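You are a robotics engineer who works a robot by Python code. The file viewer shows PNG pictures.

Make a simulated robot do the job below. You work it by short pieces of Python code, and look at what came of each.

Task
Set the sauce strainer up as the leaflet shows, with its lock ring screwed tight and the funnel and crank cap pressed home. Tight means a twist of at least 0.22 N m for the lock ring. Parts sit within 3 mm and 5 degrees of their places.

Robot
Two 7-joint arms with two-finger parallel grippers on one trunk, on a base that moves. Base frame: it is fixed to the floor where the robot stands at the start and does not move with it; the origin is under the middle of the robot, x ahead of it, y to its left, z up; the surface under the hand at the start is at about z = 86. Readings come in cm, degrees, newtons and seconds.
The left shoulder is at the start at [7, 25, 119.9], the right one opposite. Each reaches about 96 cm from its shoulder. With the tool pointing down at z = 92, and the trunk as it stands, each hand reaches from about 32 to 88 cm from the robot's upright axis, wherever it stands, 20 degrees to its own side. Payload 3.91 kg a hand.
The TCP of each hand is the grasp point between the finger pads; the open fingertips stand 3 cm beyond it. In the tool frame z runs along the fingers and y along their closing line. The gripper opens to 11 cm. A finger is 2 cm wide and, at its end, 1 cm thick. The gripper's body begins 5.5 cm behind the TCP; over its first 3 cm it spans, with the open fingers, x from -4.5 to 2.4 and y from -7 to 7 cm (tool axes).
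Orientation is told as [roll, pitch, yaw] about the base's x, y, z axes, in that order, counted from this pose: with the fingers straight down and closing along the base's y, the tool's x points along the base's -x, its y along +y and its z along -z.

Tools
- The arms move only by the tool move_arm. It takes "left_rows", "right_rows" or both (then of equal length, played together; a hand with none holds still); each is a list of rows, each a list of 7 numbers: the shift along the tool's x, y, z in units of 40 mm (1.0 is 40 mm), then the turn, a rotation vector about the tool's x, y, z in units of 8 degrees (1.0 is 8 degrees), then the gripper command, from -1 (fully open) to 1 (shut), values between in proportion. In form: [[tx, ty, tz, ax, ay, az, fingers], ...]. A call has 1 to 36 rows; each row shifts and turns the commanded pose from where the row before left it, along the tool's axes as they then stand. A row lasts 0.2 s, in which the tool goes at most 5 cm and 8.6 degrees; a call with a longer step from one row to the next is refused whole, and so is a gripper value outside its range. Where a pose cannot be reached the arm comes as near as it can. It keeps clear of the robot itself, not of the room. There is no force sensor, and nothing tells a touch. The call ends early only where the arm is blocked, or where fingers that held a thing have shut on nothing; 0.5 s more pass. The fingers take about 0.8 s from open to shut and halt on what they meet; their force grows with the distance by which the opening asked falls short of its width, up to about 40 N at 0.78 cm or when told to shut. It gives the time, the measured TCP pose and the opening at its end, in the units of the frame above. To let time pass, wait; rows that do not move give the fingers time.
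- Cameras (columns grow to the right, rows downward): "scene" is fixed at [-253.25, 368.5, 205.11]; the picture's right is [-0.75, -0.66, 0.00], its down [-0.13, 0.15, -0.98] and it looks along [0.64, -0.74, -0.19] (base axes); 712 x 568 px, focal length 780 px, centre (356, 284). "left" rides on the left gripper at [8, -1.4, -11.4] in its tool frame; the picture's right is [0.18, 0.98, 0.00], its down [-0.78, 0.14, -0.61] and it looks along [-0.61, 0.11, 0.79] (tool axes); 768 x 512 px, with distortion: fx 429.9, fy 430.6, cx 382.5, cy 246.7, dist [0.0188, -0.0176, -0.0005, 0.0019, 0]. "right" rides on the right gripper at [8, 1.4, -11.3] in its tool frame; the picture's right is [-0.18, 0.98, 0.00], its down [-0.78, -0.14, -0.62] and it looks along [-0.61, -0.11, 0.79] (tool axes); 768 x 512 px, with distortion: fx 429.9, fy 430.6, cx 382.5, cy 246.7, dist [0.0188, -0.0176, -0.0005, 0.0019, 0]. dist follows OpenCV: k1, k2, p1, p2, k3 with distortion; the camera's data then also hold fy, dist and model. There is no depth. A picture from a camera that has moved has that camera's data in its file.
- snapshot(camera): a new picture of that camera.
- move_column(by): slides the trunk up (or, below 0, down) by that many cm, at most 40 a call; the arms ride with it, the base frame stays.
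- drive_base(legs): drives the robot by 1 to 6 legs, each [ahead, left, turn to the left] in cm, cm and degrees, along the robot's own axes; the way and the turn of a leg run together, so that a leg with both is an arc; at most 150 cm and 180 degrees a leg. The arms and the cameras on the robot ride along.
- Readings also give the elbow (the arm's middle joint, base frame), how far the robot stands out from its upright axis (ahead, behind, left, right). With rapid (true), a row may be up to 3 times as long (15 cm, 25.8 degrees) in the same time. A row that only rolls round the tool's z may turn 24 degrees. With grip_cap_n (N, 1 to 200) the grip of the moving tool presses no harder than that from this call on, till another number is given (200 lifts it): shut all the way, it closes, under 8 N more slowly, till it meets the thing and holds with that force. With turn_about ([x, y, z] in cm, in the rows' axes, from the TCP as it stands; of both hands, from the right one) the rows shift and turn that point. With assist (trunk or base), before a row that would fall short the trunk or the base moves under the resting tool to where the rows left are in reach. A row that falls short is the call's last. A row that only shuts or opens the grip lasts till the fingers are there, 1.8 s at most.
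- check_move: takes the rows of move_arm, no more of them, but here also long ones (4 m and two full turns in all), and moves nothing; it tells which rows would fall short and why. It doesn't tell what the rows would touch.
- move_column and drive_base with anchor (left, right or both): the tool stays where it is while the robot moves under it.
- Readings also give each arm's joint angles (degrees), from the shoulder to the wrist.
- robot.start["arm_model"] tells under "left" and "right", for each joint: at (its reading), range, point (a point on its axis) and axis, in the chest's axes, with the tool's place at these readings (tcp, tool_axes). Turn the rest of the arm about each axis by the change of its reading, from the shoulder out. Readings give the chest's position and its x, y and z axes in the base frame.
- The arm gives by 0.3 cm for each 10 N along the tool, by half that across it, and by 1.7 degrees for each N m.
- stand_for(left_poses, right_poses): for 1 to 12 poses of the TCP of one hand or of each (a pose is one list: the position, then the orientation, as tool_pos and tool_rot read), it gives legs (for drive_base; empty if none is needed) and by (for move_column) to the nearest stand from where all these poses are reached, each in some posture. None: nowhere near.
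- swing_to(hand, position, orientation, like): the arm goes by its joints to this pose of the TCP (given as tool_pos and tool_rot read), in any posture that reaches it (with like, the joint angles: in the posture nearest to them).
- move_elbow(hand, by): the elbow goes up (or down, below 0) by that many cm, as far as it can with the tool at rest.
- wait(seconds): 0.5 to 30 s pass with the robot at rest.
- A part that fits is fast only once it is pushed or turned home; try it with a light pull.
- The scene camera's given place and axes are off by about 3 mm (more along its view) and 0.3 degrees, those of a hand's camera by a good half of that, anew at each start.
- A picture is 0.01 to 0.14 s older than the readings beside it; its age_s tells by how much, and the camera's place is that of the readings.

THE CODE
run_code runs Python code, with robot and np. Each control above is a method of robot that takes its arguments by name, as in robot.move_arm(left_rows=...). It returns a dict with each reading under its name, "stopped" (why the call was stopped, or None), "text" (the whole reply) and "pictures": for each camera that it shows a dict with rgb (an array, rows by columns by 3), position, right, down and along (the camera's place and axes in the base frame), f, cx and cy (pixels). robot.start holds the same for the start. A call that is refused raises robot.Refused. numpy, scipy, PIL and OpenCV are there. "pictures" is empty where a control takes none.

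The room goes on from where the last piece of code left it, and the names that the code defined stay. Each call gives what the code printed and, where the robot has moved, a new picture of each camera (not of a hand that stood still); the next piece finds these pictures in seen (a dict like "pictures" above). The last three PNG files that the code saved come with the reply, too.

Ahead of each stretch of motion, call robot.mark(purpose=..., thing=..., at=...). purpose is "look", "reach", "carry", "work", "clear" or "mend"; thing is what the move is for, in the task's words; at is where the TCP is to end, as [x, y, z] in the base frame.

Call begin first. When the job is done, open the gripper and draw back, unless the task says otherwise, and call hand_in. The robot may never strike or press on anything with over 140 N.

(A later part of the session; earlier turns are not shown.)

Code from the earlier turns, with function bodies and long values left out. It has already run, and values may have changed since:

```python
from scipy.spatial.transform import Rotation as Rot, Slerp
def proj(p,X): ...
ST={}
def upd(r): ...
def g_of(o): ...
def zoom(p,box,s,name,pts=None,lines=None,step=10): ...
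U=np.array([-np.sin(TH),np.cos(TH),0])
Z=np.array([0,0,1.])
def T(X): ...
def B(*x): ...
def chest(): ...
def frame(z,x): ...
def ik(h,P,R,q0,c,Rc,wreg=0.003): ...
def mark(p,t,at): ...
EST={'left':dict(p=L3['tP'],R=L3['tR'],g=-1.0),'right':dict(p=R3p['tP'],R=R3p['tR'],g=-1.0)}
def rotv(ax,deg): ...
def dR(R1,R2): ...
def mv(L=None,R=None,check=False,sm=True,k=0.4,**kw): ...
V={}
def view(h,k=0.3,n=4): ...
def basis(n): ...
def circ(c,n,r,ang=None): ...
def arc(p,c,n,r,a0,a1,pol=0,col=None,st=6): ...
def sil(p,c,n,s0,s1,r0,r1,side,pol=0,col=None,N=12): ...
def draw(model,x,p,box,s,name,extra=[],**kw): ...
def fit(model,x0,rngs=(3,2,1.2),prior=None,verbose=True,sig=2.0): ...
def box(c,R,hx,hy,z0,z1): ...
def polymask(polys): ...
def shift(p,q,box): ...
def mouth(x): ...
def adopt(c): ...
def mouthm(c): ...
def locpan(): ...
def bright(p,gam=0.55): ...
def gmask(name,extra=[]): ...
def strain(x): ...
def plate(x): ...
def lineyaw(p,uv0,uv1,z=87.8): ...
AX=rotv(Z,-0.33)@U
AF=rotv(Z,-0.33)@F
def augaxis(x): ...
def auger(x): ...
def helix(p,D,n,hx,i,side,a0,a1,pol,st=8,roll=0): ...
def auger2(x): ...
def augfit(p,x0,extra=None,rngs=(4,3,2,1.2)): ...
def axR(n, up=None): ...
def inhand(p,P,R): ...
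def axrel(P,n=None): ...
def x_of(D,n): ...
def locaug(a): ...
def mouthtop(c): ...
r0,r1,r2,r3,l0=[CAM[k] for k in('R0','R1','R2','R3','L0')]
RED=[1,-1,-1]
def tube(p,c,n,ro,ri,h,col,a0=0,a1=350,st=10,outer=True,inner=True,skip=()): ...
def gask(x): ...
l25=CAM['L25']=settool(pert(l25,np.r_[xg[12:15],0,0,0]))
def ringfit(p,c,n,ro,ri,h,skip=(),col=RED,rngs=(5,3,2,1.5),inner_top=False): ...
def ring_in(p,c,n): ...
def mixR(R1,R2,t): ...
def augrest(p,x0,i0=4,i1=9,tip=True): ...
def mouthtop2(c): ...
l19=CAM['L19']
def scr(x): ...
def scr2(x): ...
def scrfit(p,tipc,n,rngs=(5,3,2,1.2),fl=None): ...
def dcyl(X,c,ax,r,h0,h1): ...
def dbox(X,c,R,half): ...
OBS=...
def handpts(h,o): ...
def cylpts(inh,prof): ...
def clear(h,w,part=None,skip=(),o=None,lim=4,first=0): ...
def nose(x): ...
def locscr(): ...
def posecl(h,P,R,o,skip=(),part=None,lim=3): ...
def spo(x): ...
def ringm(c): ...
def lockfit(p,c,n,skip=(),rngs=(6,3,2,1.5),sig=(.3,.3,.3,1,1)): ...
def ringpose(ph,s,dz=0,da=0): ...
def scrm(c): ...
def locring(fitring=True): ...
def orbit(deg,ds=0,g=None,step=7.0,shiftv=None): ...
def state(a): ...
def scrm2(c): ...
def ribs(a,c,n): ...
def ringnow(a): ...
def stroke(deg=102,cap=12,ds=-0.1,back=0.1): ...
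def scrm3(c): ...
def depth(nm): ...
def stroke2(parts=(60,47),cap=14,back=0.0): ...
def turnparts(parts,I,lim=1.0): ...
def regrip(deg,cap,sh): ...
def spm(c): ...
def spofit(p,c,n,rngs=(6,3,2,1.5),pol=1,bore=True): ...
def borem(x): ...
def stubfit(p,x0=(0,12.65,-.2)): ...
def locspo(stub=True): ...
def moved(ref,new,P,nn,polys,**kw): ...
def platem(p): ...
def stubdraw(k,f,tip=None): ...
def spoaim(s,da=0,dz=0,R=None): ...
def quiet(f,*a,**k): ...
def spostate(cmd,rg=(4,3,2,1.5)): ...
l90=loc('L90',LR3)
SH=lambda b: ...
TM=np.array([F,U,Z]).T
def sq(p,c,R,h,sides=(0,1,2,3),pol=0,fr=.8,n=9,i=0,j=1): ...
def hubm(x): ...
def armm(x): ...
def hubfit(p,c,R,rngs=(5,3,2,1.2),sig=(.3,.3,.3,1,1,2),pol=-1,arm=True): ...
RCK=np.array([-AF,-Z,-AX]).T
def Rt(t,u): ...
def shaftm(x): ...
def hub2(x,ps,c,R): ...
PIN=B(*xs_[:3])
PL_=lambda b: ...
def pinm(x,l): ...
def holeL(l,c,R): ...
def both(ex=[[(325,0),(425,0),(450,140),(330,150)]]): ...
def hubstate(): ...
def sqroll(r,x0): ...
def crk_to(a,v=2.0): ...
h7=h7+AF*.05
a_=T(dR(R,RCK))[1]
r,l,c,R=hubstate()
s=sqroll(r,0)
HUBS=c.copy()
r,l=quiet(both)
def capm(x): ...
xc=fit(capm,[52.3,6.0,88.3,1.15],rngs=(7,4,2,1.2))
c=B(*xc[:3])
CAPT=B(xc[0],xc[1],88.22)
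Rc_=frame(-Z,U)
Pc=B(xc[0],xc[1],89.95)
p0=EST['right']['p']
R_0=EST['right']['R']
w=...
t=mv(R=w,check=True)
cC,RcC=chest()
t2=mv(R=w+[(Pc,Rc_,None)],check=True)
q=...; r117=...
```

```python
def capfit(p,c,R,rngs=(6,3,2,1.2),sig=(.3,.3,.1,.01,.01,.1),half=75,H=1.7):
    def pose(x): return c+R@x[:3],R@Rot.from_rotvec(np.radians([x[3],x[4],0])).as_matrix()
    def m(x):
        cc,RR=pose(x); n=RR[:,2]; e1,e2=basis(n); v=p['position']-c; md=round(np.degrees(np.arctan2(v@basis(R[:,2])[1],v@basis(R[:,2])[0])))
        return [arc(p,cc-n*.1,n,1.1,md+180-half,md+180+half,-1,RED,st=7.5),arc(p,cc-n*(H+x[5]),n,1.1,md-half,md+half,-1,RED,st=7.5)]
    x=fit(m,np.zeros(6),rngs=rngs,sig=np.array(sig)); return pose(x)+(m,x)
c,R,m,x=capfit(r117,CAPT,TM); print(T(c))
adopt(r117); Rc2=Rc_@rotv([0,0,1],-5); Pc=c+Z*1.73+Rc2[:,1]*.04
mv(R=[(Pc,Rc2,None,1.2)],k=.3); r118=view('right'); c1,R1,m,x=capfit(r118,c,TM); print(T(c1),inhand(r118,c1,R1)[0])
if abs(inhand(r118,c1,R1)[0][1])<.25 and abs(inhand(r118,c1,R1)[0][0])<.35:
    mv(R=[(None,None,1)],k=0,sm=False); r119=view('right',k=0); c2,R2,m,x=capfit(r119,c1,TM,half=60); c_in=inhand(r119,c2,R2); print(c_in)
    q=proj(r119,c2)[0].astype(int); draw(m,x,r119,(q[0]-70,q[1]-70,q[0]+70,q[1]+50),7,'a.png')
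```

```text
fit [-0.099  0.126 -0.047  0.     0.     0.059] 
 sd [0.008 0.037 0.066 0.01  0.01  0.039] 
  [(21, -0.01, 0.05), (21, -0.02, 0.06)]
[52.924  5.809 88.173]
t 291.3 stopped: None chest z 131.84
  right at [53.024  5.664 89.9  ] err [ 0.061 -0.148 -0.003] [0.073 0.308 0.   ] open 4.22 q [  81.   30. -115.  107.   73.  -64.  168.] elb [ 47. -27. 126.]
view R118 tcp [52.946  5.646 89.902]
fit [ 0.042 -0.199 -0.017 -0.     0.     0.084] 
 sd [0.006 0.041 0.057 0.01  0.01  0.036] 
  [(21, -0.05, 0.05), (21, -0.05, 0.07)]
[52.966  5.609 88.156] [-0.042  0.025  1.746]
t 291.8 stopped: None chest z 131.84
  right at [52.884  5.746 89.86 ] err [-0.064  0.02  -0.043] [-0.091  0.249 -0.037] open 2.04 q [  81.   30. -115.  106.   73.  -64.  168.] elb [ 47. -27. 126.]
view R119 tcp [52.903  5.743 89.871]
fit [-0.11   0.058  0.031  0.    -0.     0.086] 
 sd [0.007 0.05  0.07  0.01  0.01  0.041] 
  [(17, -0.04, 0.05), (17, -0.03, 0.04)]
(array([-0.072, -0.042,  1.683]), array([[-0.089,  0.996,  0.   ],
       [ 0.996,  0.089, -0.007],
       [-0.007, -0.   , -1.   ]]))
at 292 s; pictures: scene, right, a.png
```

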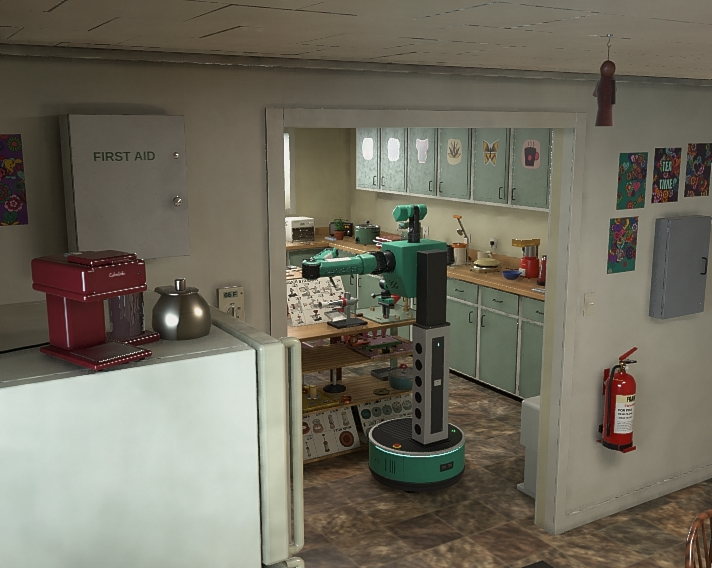

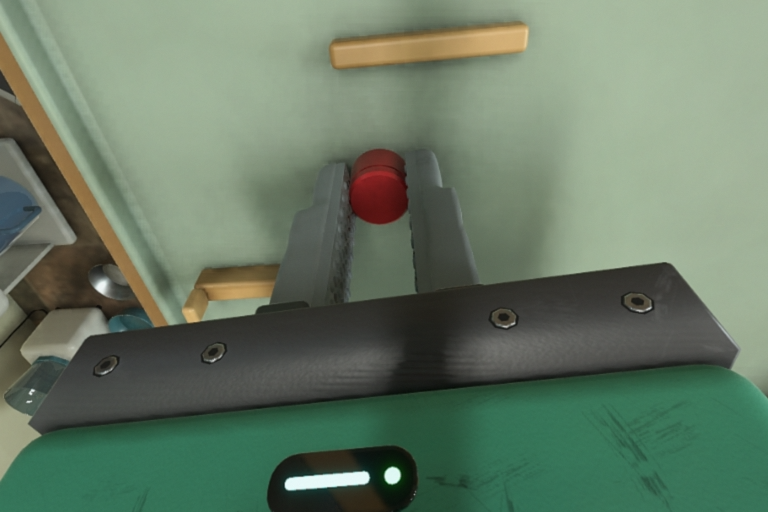

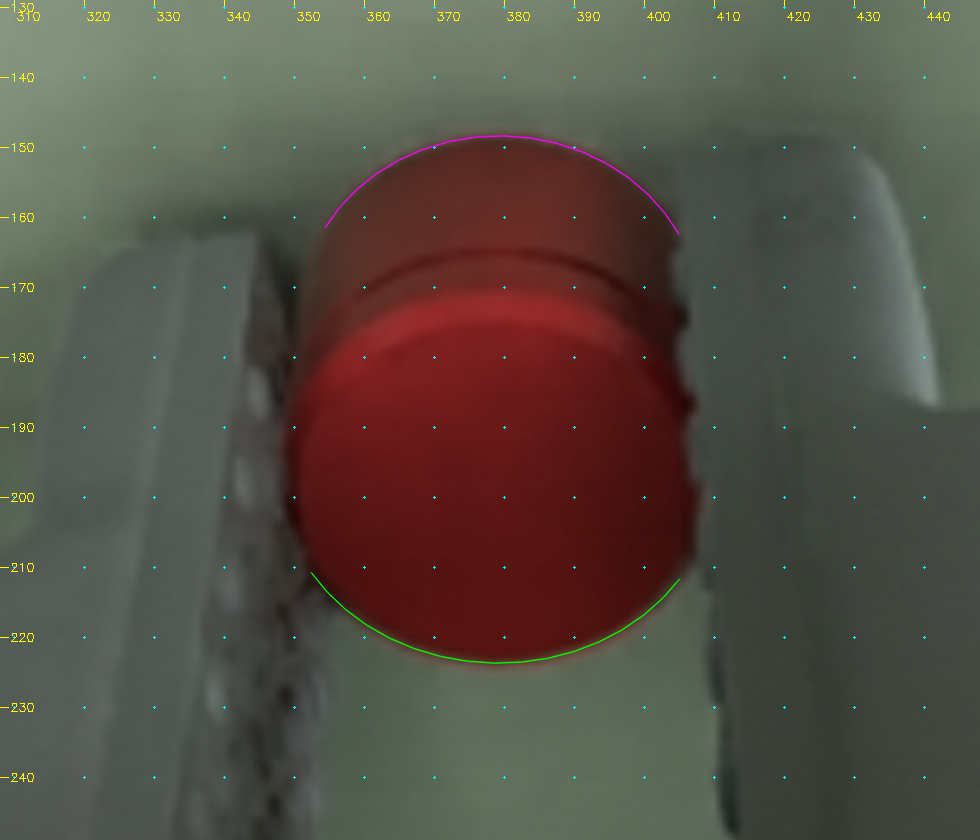

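```python
Ri=frame(AX,Z); CM=np.array([-.07,-.04,3.44]); del OBS['cap']
Pi=PL_(23.4)-Ri@CM; p0=EST['right']['p']; R_0=EST['right']['R']
w=[(p0+Z*3,None,1,1.5),(p0+Z*7+U*1.5,mixR(R_0,Ri,.15),1),(B(52.7,13,100.3),mixR(R_0,Ri,.7),1),(Pi-AX*2,Ri,1),(Pi,Ri,1,1.2)]
clear('right',w,o=2.1,first=3); t=mv(R=w,check=True)
if 'every row' in t:
    mark('carry','crank cap',PL_(27.5)-Ri@CM); mv(R=w,k=.6); r,l=both(); r120,l121=r,l
    cm=r['tP']+r['tR']@CM; n=r['tR'][:,2]; print(T(cm),T(cm-PL_(T(cm)[1])),shift(V['R119'],r,(352,160,405,226)))
    ls=[circ(PIN+AX*.1,AX,.381),circ(cm,n,1.1),circ(cm,n,.42),circ(cm-n*1.66,n,1.1)]+box(HUBS,RCK,1.11,1.11,-1.2,0)[:2]
    zoom(r,(325,95,430,230),7,'a.png',lines=ls); zoom(l,(255,105,345,170),11,'b.png',lines=ls)
```

```text
19 rows; near: {('hand', 'shaft'): (3.5, 18, [0.0, -1.0, 3.0])}
19 rows: every row is in reach
t 296.0 stopped: None chest z 131.78
  right at [ 52.693  19.91  101.02 ] err [ 0.028 -0.05  -0.057] [-0.032  0.095  0.23 ] open 2.04 q [ 34.  34. -64. 101. 138. -32.  86.] elb [ 31. -30. 104.]
view R120 tcp [ 52.736  19.935 101.036]
L3 32 tracks {'R120': 32}
L16 28 tracks {'R120': 28}
loc R120 [-0.115 -0.015 -0.007 -0.006  0.282 -0.05 ] rms 0.16977305922213295 
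 tcp [ 52.692  19.938 101.059] vs aim [0.01  0.008 0.016] [-0.005 -0.24  -0.113]
[ 52.671  23.378 100.988] [ 0.026 -0.    -0.02 ] [ 0.03 -1.03  0.45]
at 296 s; pictures: scene, right, a.png, b.png
```

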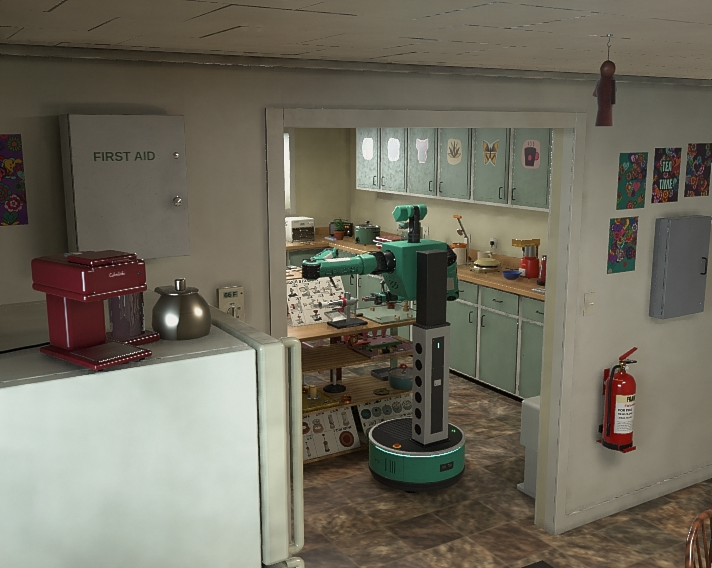

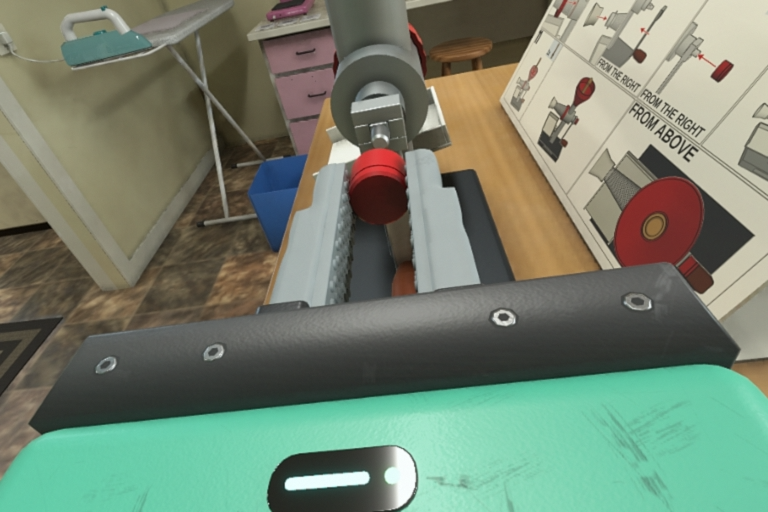

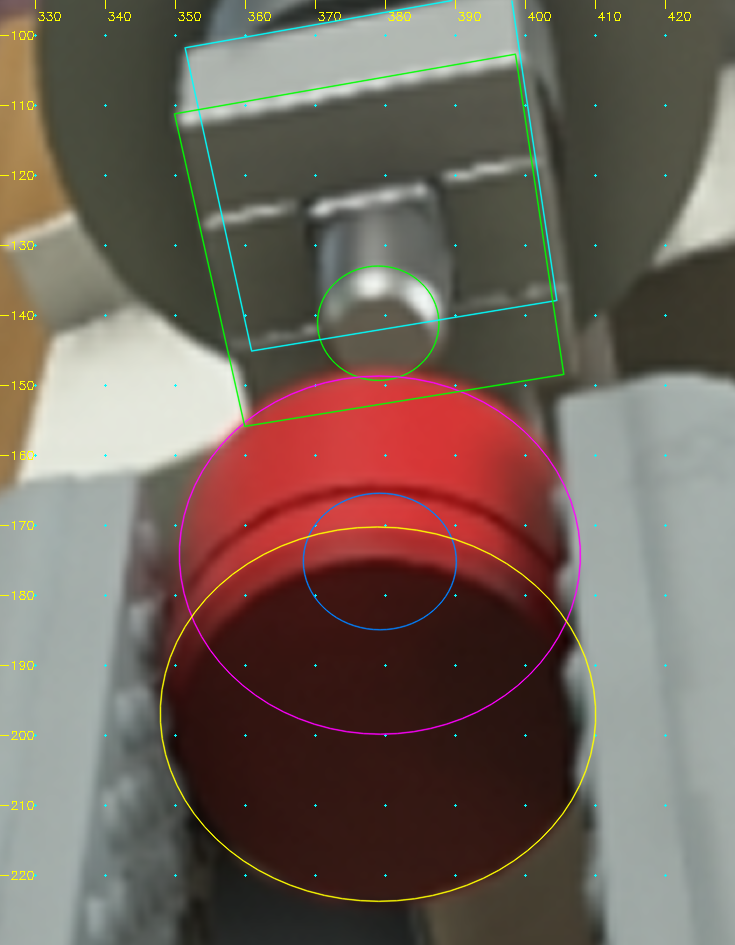

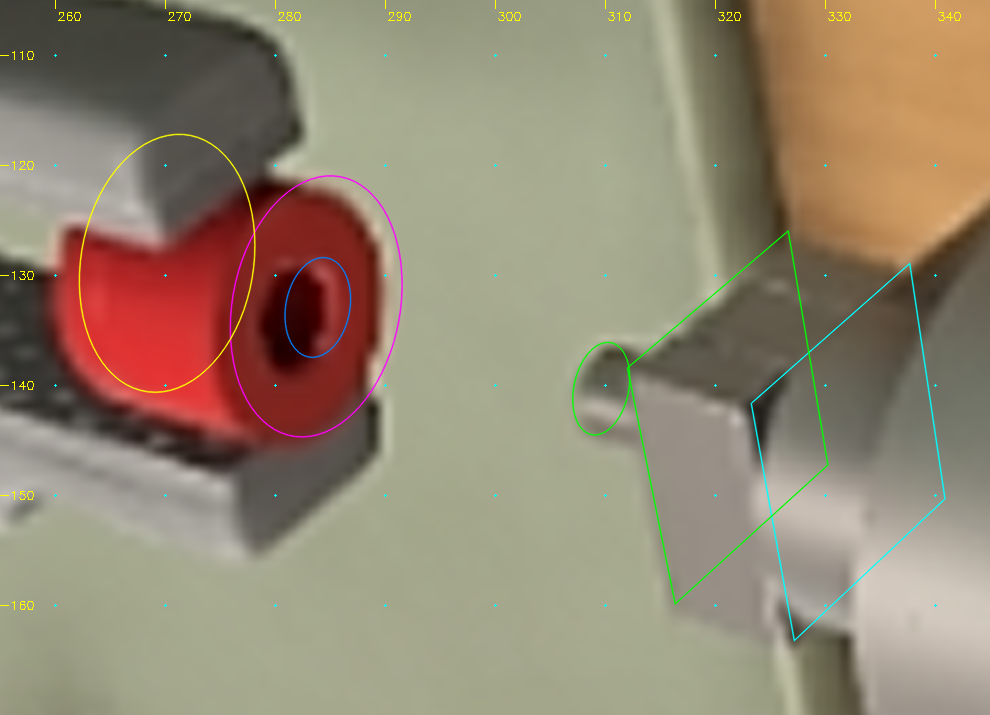

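```python
def capL(l,cm,n,hole=True):
    def m(x):
        c=cm+AX*x[0]+Z*x[1]; return [arc(l,c,n,1.09,-120,-30,-1,RED,st=10),arc(l,c-n*1.66,n,1.09,60,130,-1,RED,st=10),sil(l,c,n,-1.5,-.2,1.09,1.09,-1,-1,RED,N=10),sil(l,c,n,-.4,-.05,1.09,1.09,1,-1,RED,N=4)]+([arc(l,c,n,x[2],0,340,0,st=20)] if hole else [])
    return fit(m,[-.1,.08,.5],rngs=(3,2,1.2),sig=np.array([.3,.3,.05])),m
x,m=capL(l,cm,n); draw(m,x,l,(250,110,300,155),20,'c.png')
def pin2(x): 
    tip=PIN+AF*x[0]+AX*x[1]+Z*x[2]; return [sil(r,tip,AX,.15,.9,.381,.381,sd,0,N=8) for sd in(1,-1)]+[arc(r,tip,AX,.25,20,160,1,st=14),arc(l,tip+AX*.05,AX,.361,50,230,1,st=15)]
xpn=fit(pin2,[0,0,0],rngs=(2,1.2),sig=.2)
CM2=CM+r['tR'].T@(AX*x[0]+Z*x[1]); print('CM2',CM2)
```

```text
fit [-0.062  0.224  0.419] 
 sd [0.016 0.016 0.012] 
  [(10, -0.21, 0.21), (5, 0.17, 0.3), (5, 0.11, 0.11), (4, 0.79, 0.79), (18, 0.04, 0.19)]
fit [ 0.013  0.052 -0.033] 
 sd [0.006 0.015 0.008] 
  [(5, 0.36, 0.36), (8, 0.1, 0.31), (11, -0.0, 0.31), (13, 0.05, 0.42)]
CM2 [ 0.154 -0.039  3.378]
at 296 s; pictures: c.png
```

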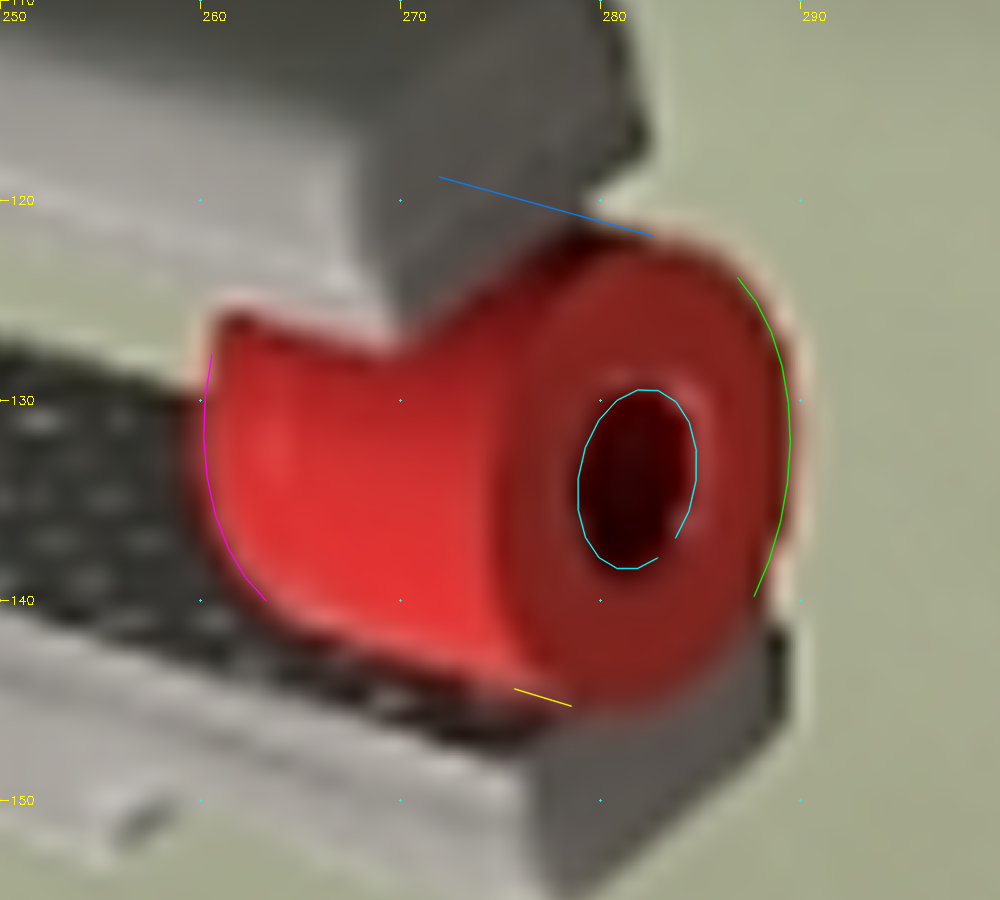

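```python
CM=np.array([-.07+.12,-.04,3.44-.11]); PIN2=PIN+AF*.02+AX*.05-Z*.02; PL2=lambda b:PIN2+AX*(b-T(PIN2)[1])
adopt(r120); mv(R=[(PL2(25.9)-Ri@CM,Ri,1,.8)],k=0)
def capstate(fitL=False):
    r,l=quiet(both); cm=r['tP']+r['tR']@CM; n=r['tR'][:,2]
    print(r['name'],'mouth b %.3f'%T(cm)[1],'vs line',T(cm-PL2(T(cm)[1])),'lag',T(r['tP']-EST['right']['p']),T(dR(r['tR'],EST['right']['R'])),'inhand',shift(V['R120'],r,(356,160,400,186)),'open',ST['right']['o'])
    ls=[circ(PIN2+AX*.1,AX,.381),circ(cm,n,1.1),circ(cm,n,.42),circ(cm-n*1.66,n,1.1),circ(SH(28.98),AX,1.25)]+box(HUBS,RCK,1.11,1.11,-1.2,0)[1:2]
    zoom(r,(325,105,430,230),7,'a.png',lines=ls); zoom(l,(275,110,345,165),14,'b.png',lines=ls); zoom(l,(275,110,345,165),14,'c.png'); return r,l,cm,n
r,l,cm,n=capstate(); x,m=capL(l,cm,n,False)
```

```text
t 297.7 stopped: None chest z 131.78
  right at [ 52.617  22.641 101.01 ] err [-0.083  0.072  0.073] [-0.058  0.081  0.13 ] open 2.04 q [ 35.  31. -65. 100. 136. -30.  87.] elb [ 33. -28. 103.]
R122 mouth b 25.909 vs line [-0.017 -0.    -0.037] lag [-0.014  0.009 -0.033] [-0.069 -0.167  0.047] inhand [0.04 0.07 1.  ] open 2.04
fit [0.027 0.018 0.5  ] 
 sd [0.027 0.027 0.05 ] 
  [(8, 0.05, 0.1), (7, 0.32, 0.58), (4, 0.52, 0.52), (4, 0.49, 0.49)]
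at 298 s; pictures: scene, right, a.png, b.png, c.png
```

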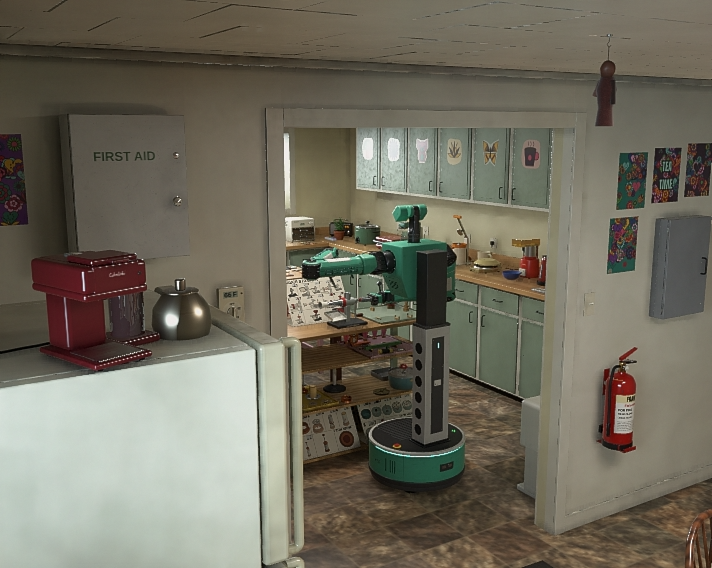

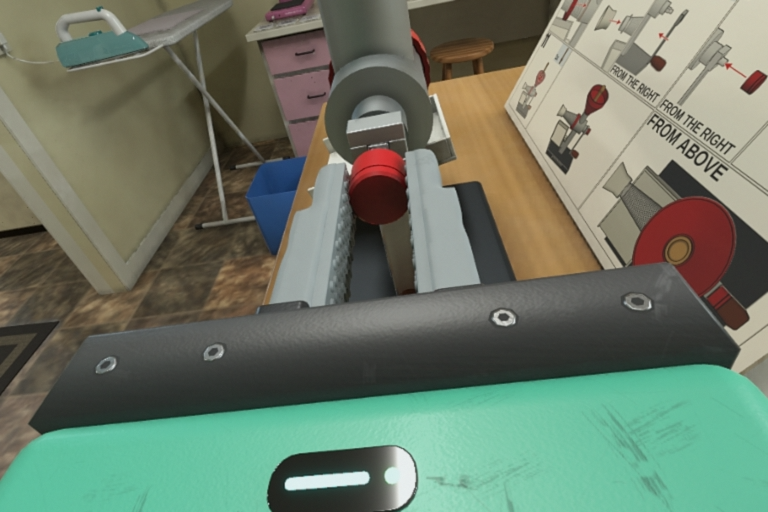

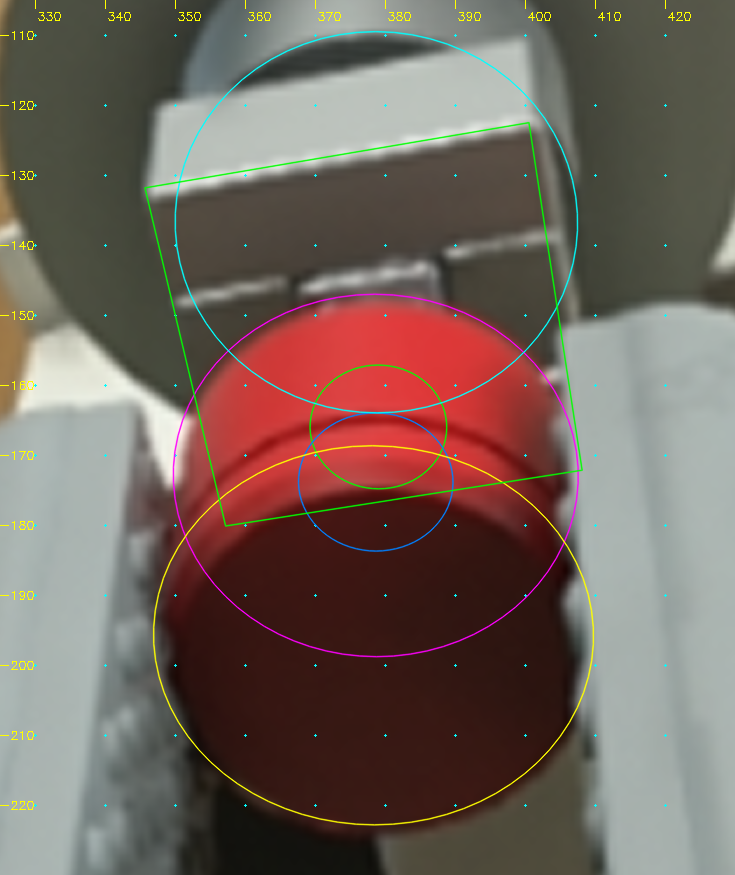

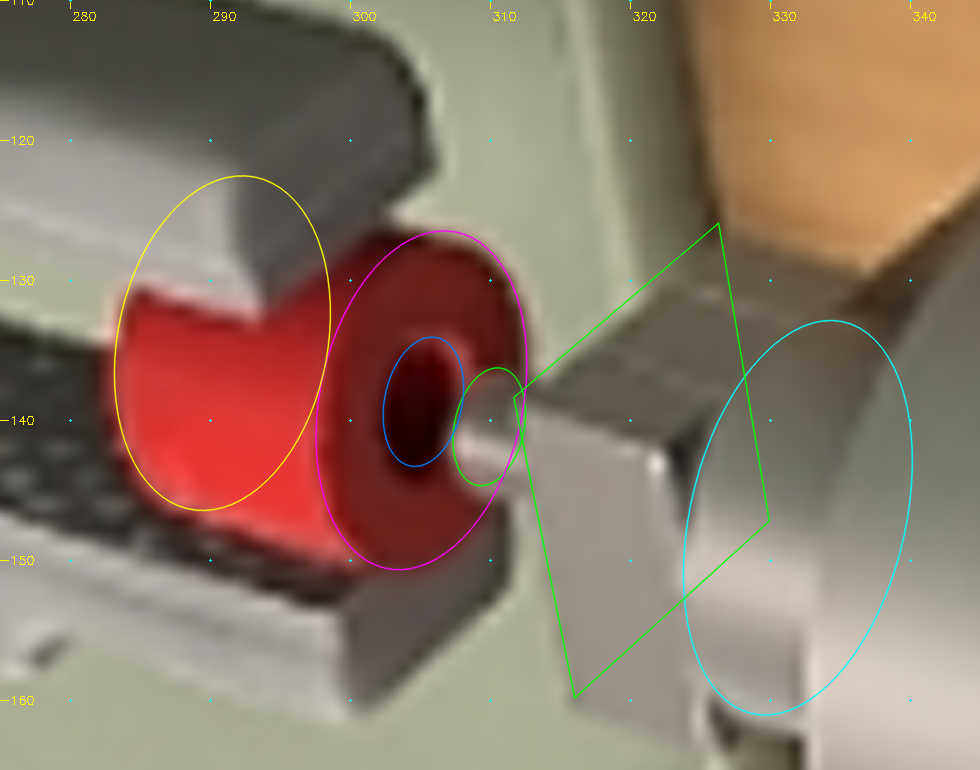

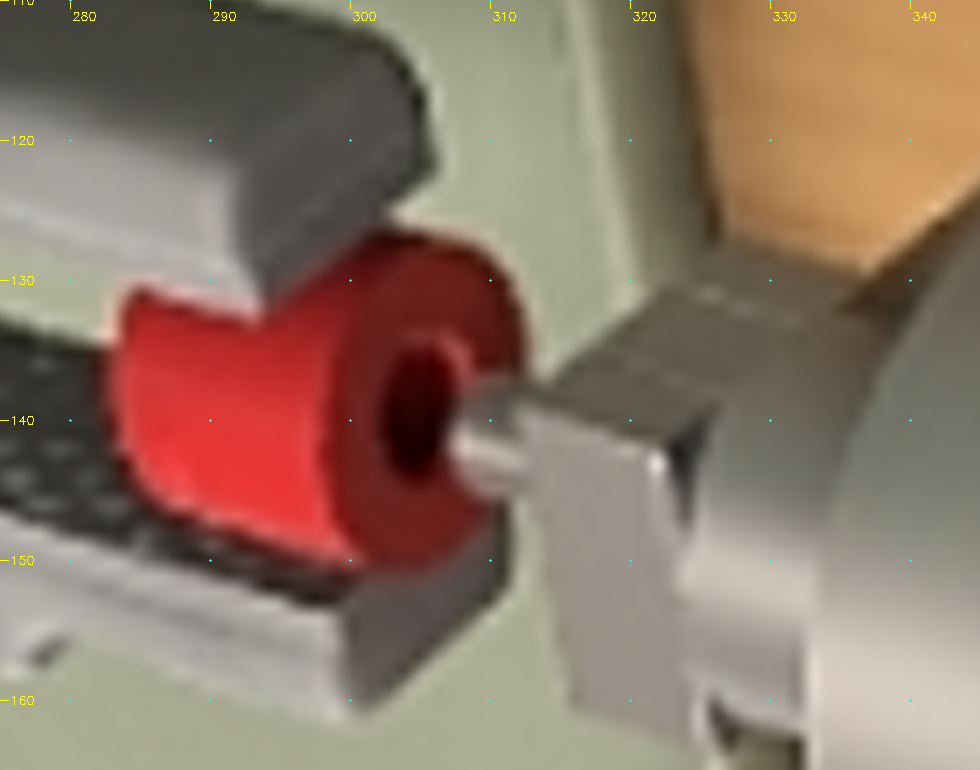

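```python
def cap_to(b,v=.25,**kw):
    r=quiet(mv,R=[(PL2(b)-Ri@CM,Ri,1,v)],k=0,**kw)
    if r['stopped']: print(r['text'])
    print('cmd',b,end=' '); return capstate()
mark('work','crank cap',PL2(27.55)-Ri@CM)
r,l,cm,n=cap_to(27.0)
if T(cm)[1]>26.85:
    for b in (27.7,28.3):
        r,l,cm,n=cap_to(b)
        if b-T(cm)[1]>.7: break
```

```text
cmd 27.0 R124 mouth b 26.999 vs line [-0.056  0.    -0.047] lag [-0.049 -0.001 -0.047] [ 0.006 -0.187  0.106] inhand [-0.05  0.09  1.  ] open 2.04
cmd 27.7 R126 mouth b 27.436 vs line [-0.035  0.    -0.06 ] lag [-0.034 -0.264 -0.058] [-0.03  -0.237  0.052] inhand [0.06 0.13 1.  ] open 2.04
cmd 28.3 R128 mouth b 27.564 vs line [-0.037  0.    -0.01 ] lag [-0.025 -0.736 -0.014] [ 0.065 -0.25   0.268] inhand [0.06 0.14 1.  ] open 2.04
at 302 s; pictures: scene, right, a.png, b.png, c.png
```

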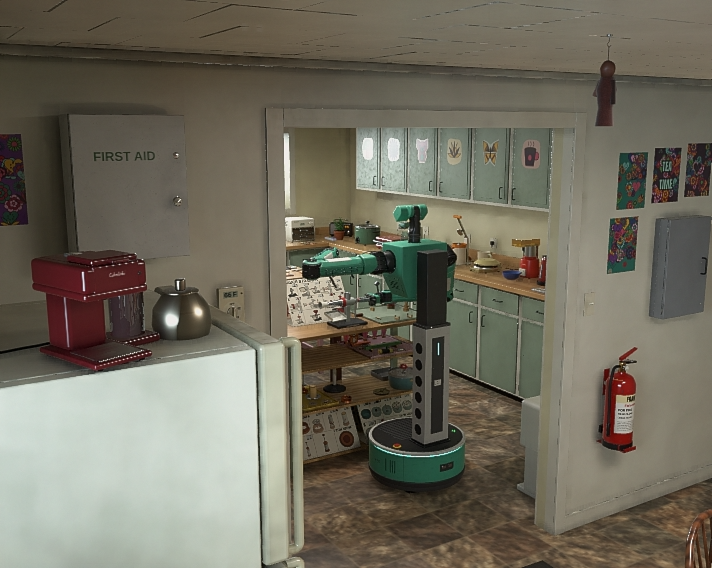

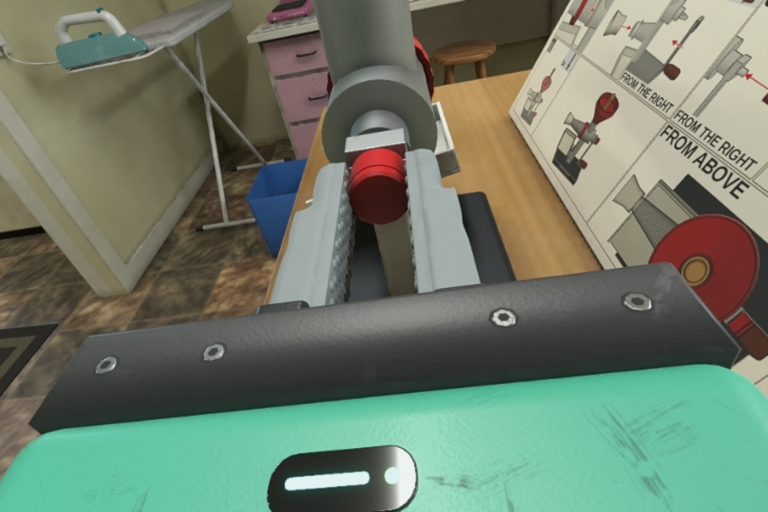

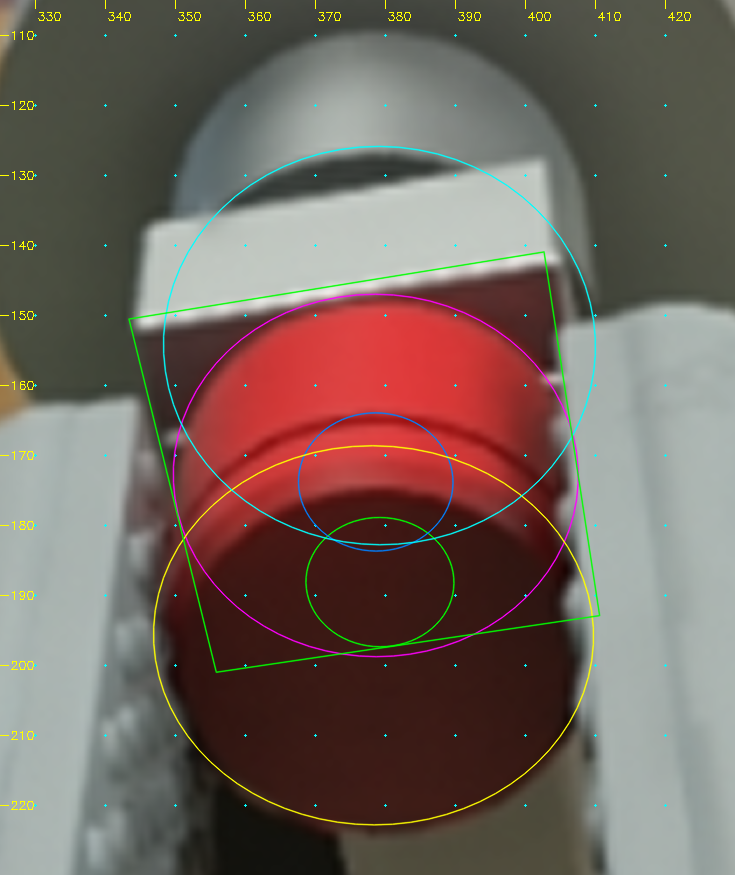

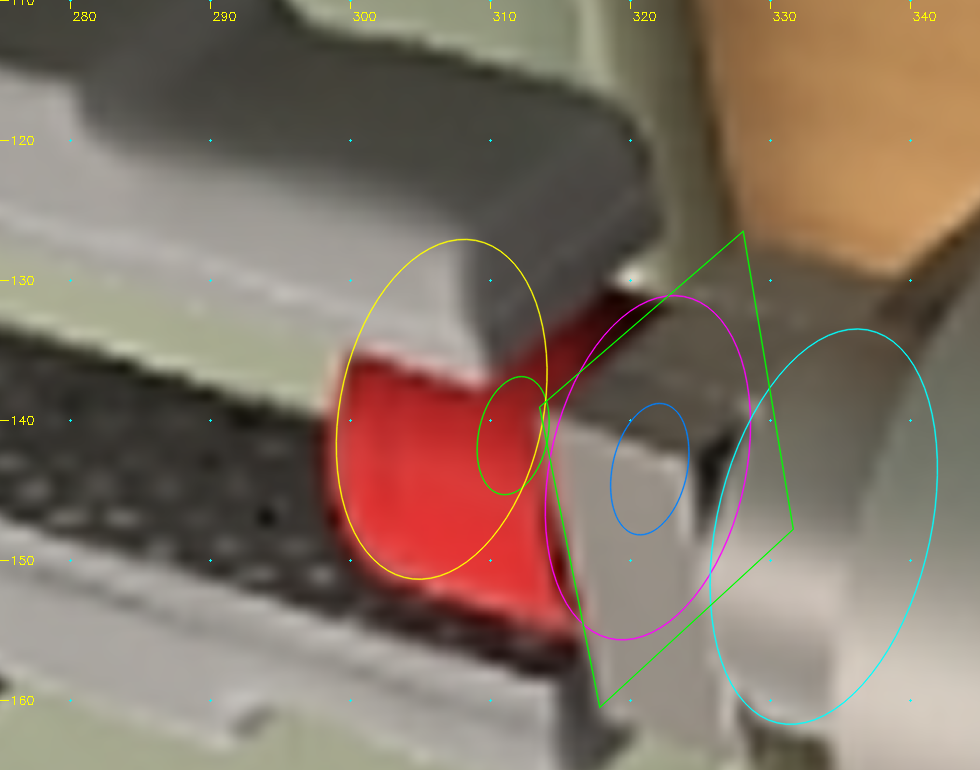

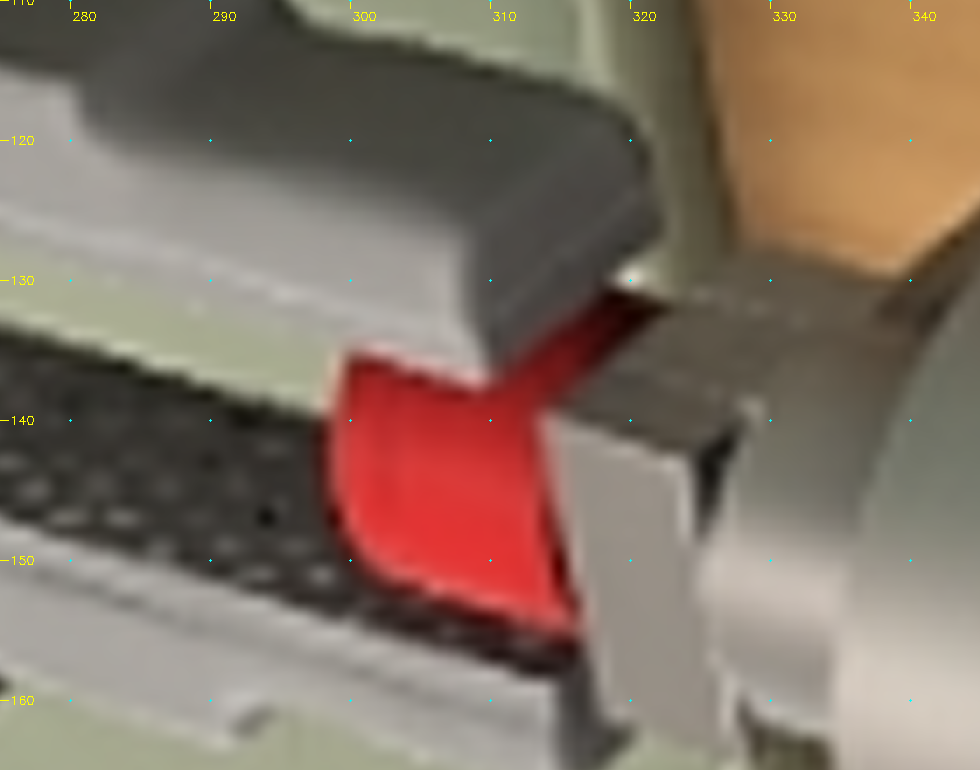

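```python
r,l,cm,n=cap_to(29.0)
bS=T(cm)[1]
r,l,cm,n=cap_to(round(bS+.08,2),.45)
```

```text
cmd 29.0 R130 mouth b 27.550 vs line [-0.039  0.    -0.001] lag [-0.044 -1.45  -0.006] [ 0.092 -0.278  0.067] inhand [0.12 0.2  1.  ] open 2.04
cmd 27.63 R132 mouth b 27.561 vs line [-0.033  0.    -0.004] lag [-0.032 -0.069 -0.008] [ 0.059 -0.232  0.006] inhand [0.14 0.2  1.  ] open 2.04
at 305 s; pictures: scene, right, a.png, b.png, c.png
```

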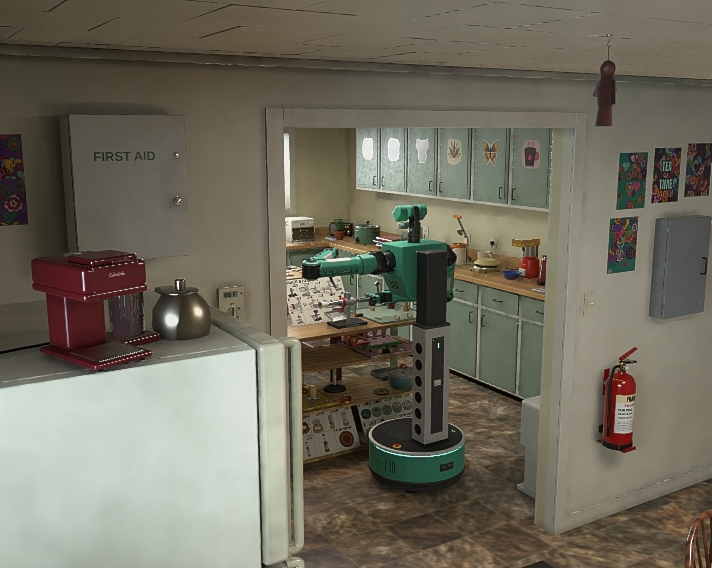

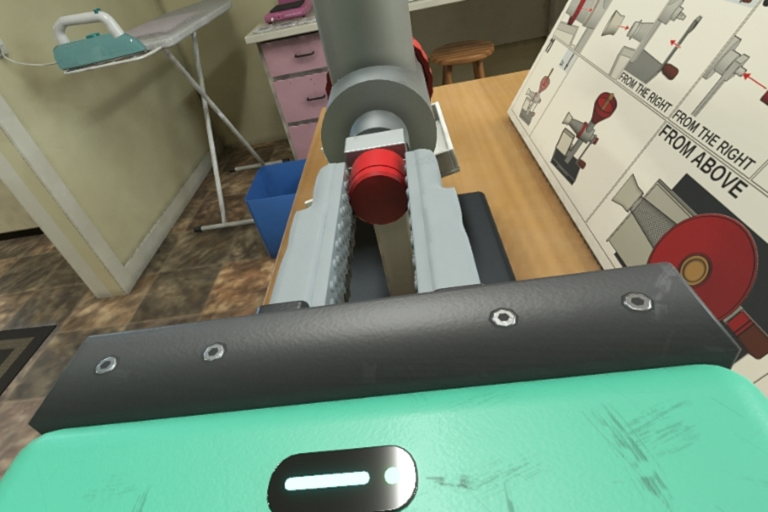

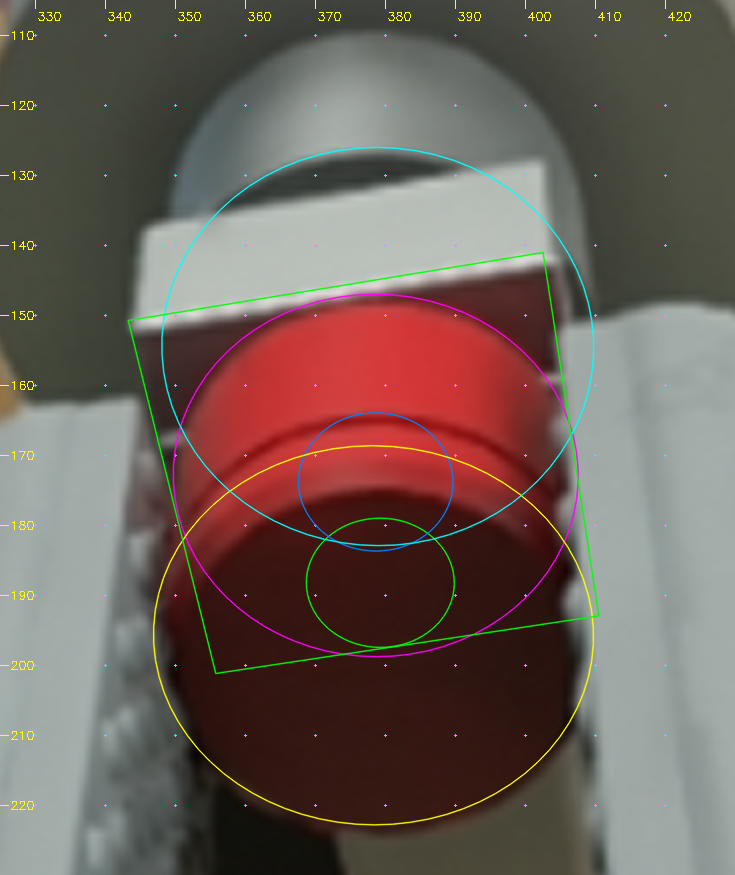

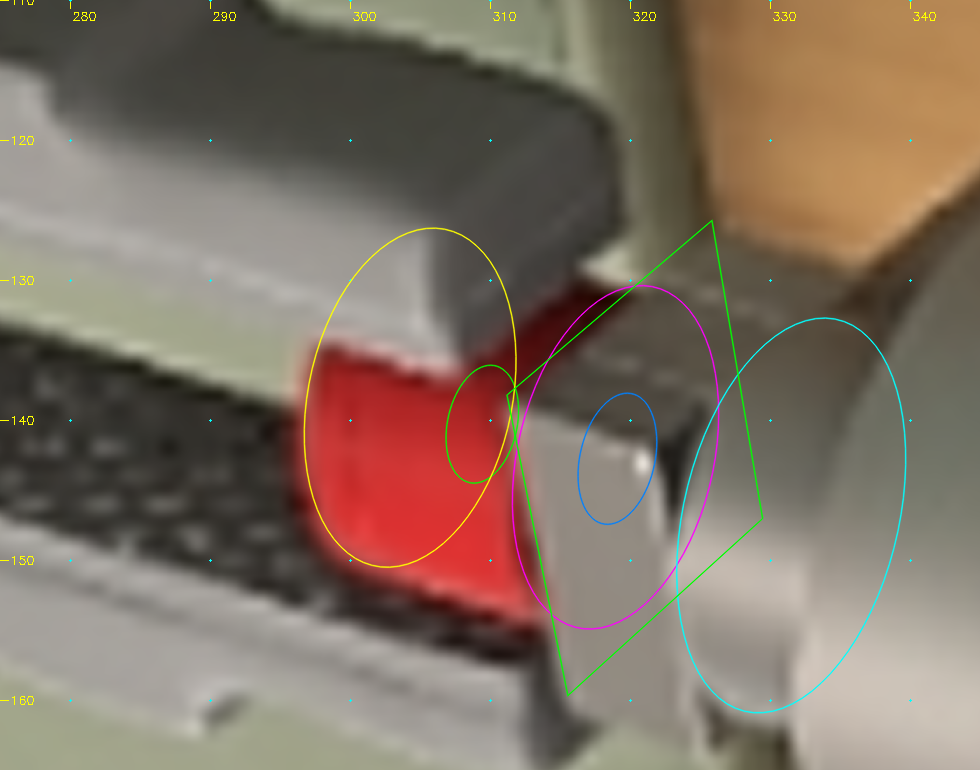

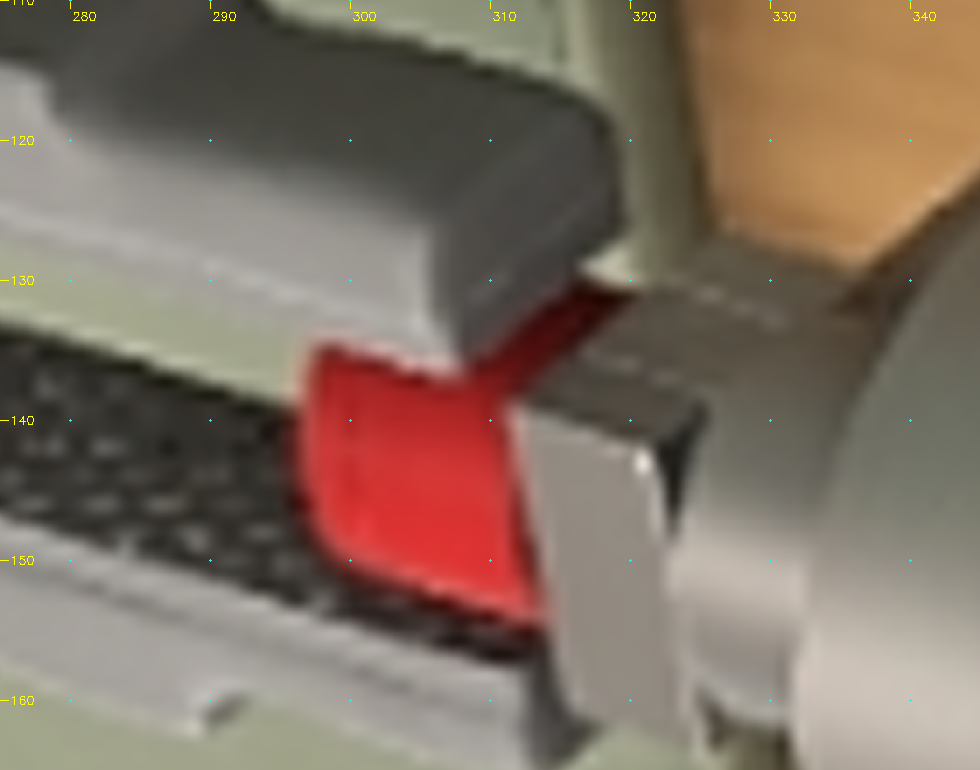

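```python
for b in (27.33,27.2,27.07):
    r,l,cm,n=cap_to(b,.15)
    if T(cm)[1]-b>.24: break
```

```text
cmd 27.33 R134 mouth b 27.466 vs line [-0.047  0.    -0.017] lag [-0.053  0.136 -0.021] [ 0.078 -0.246 -0.126] inhand [0.16 0.2  1.  ] open 2.04
cmd 27.2 R136 mouth b 26.971 vs line [-0.021  0.    -0.039] lag [-0.033 -0.229 -0.039] [ 0.016 -0.206 -0.185] inhand [0.12 0.17 1.  ] open 2.04
cmd 27.07 R138 mouth b 26.938 vs line [-0.023  0.    -0.033] lag [-0.034 -0.132 -0.031] [-0.046 -0.153 -0.172] inhand [0.08 0.17 1.  ] open 2.04
at 307 s; pictures: scene, right, a.png, b.png, c.png
```

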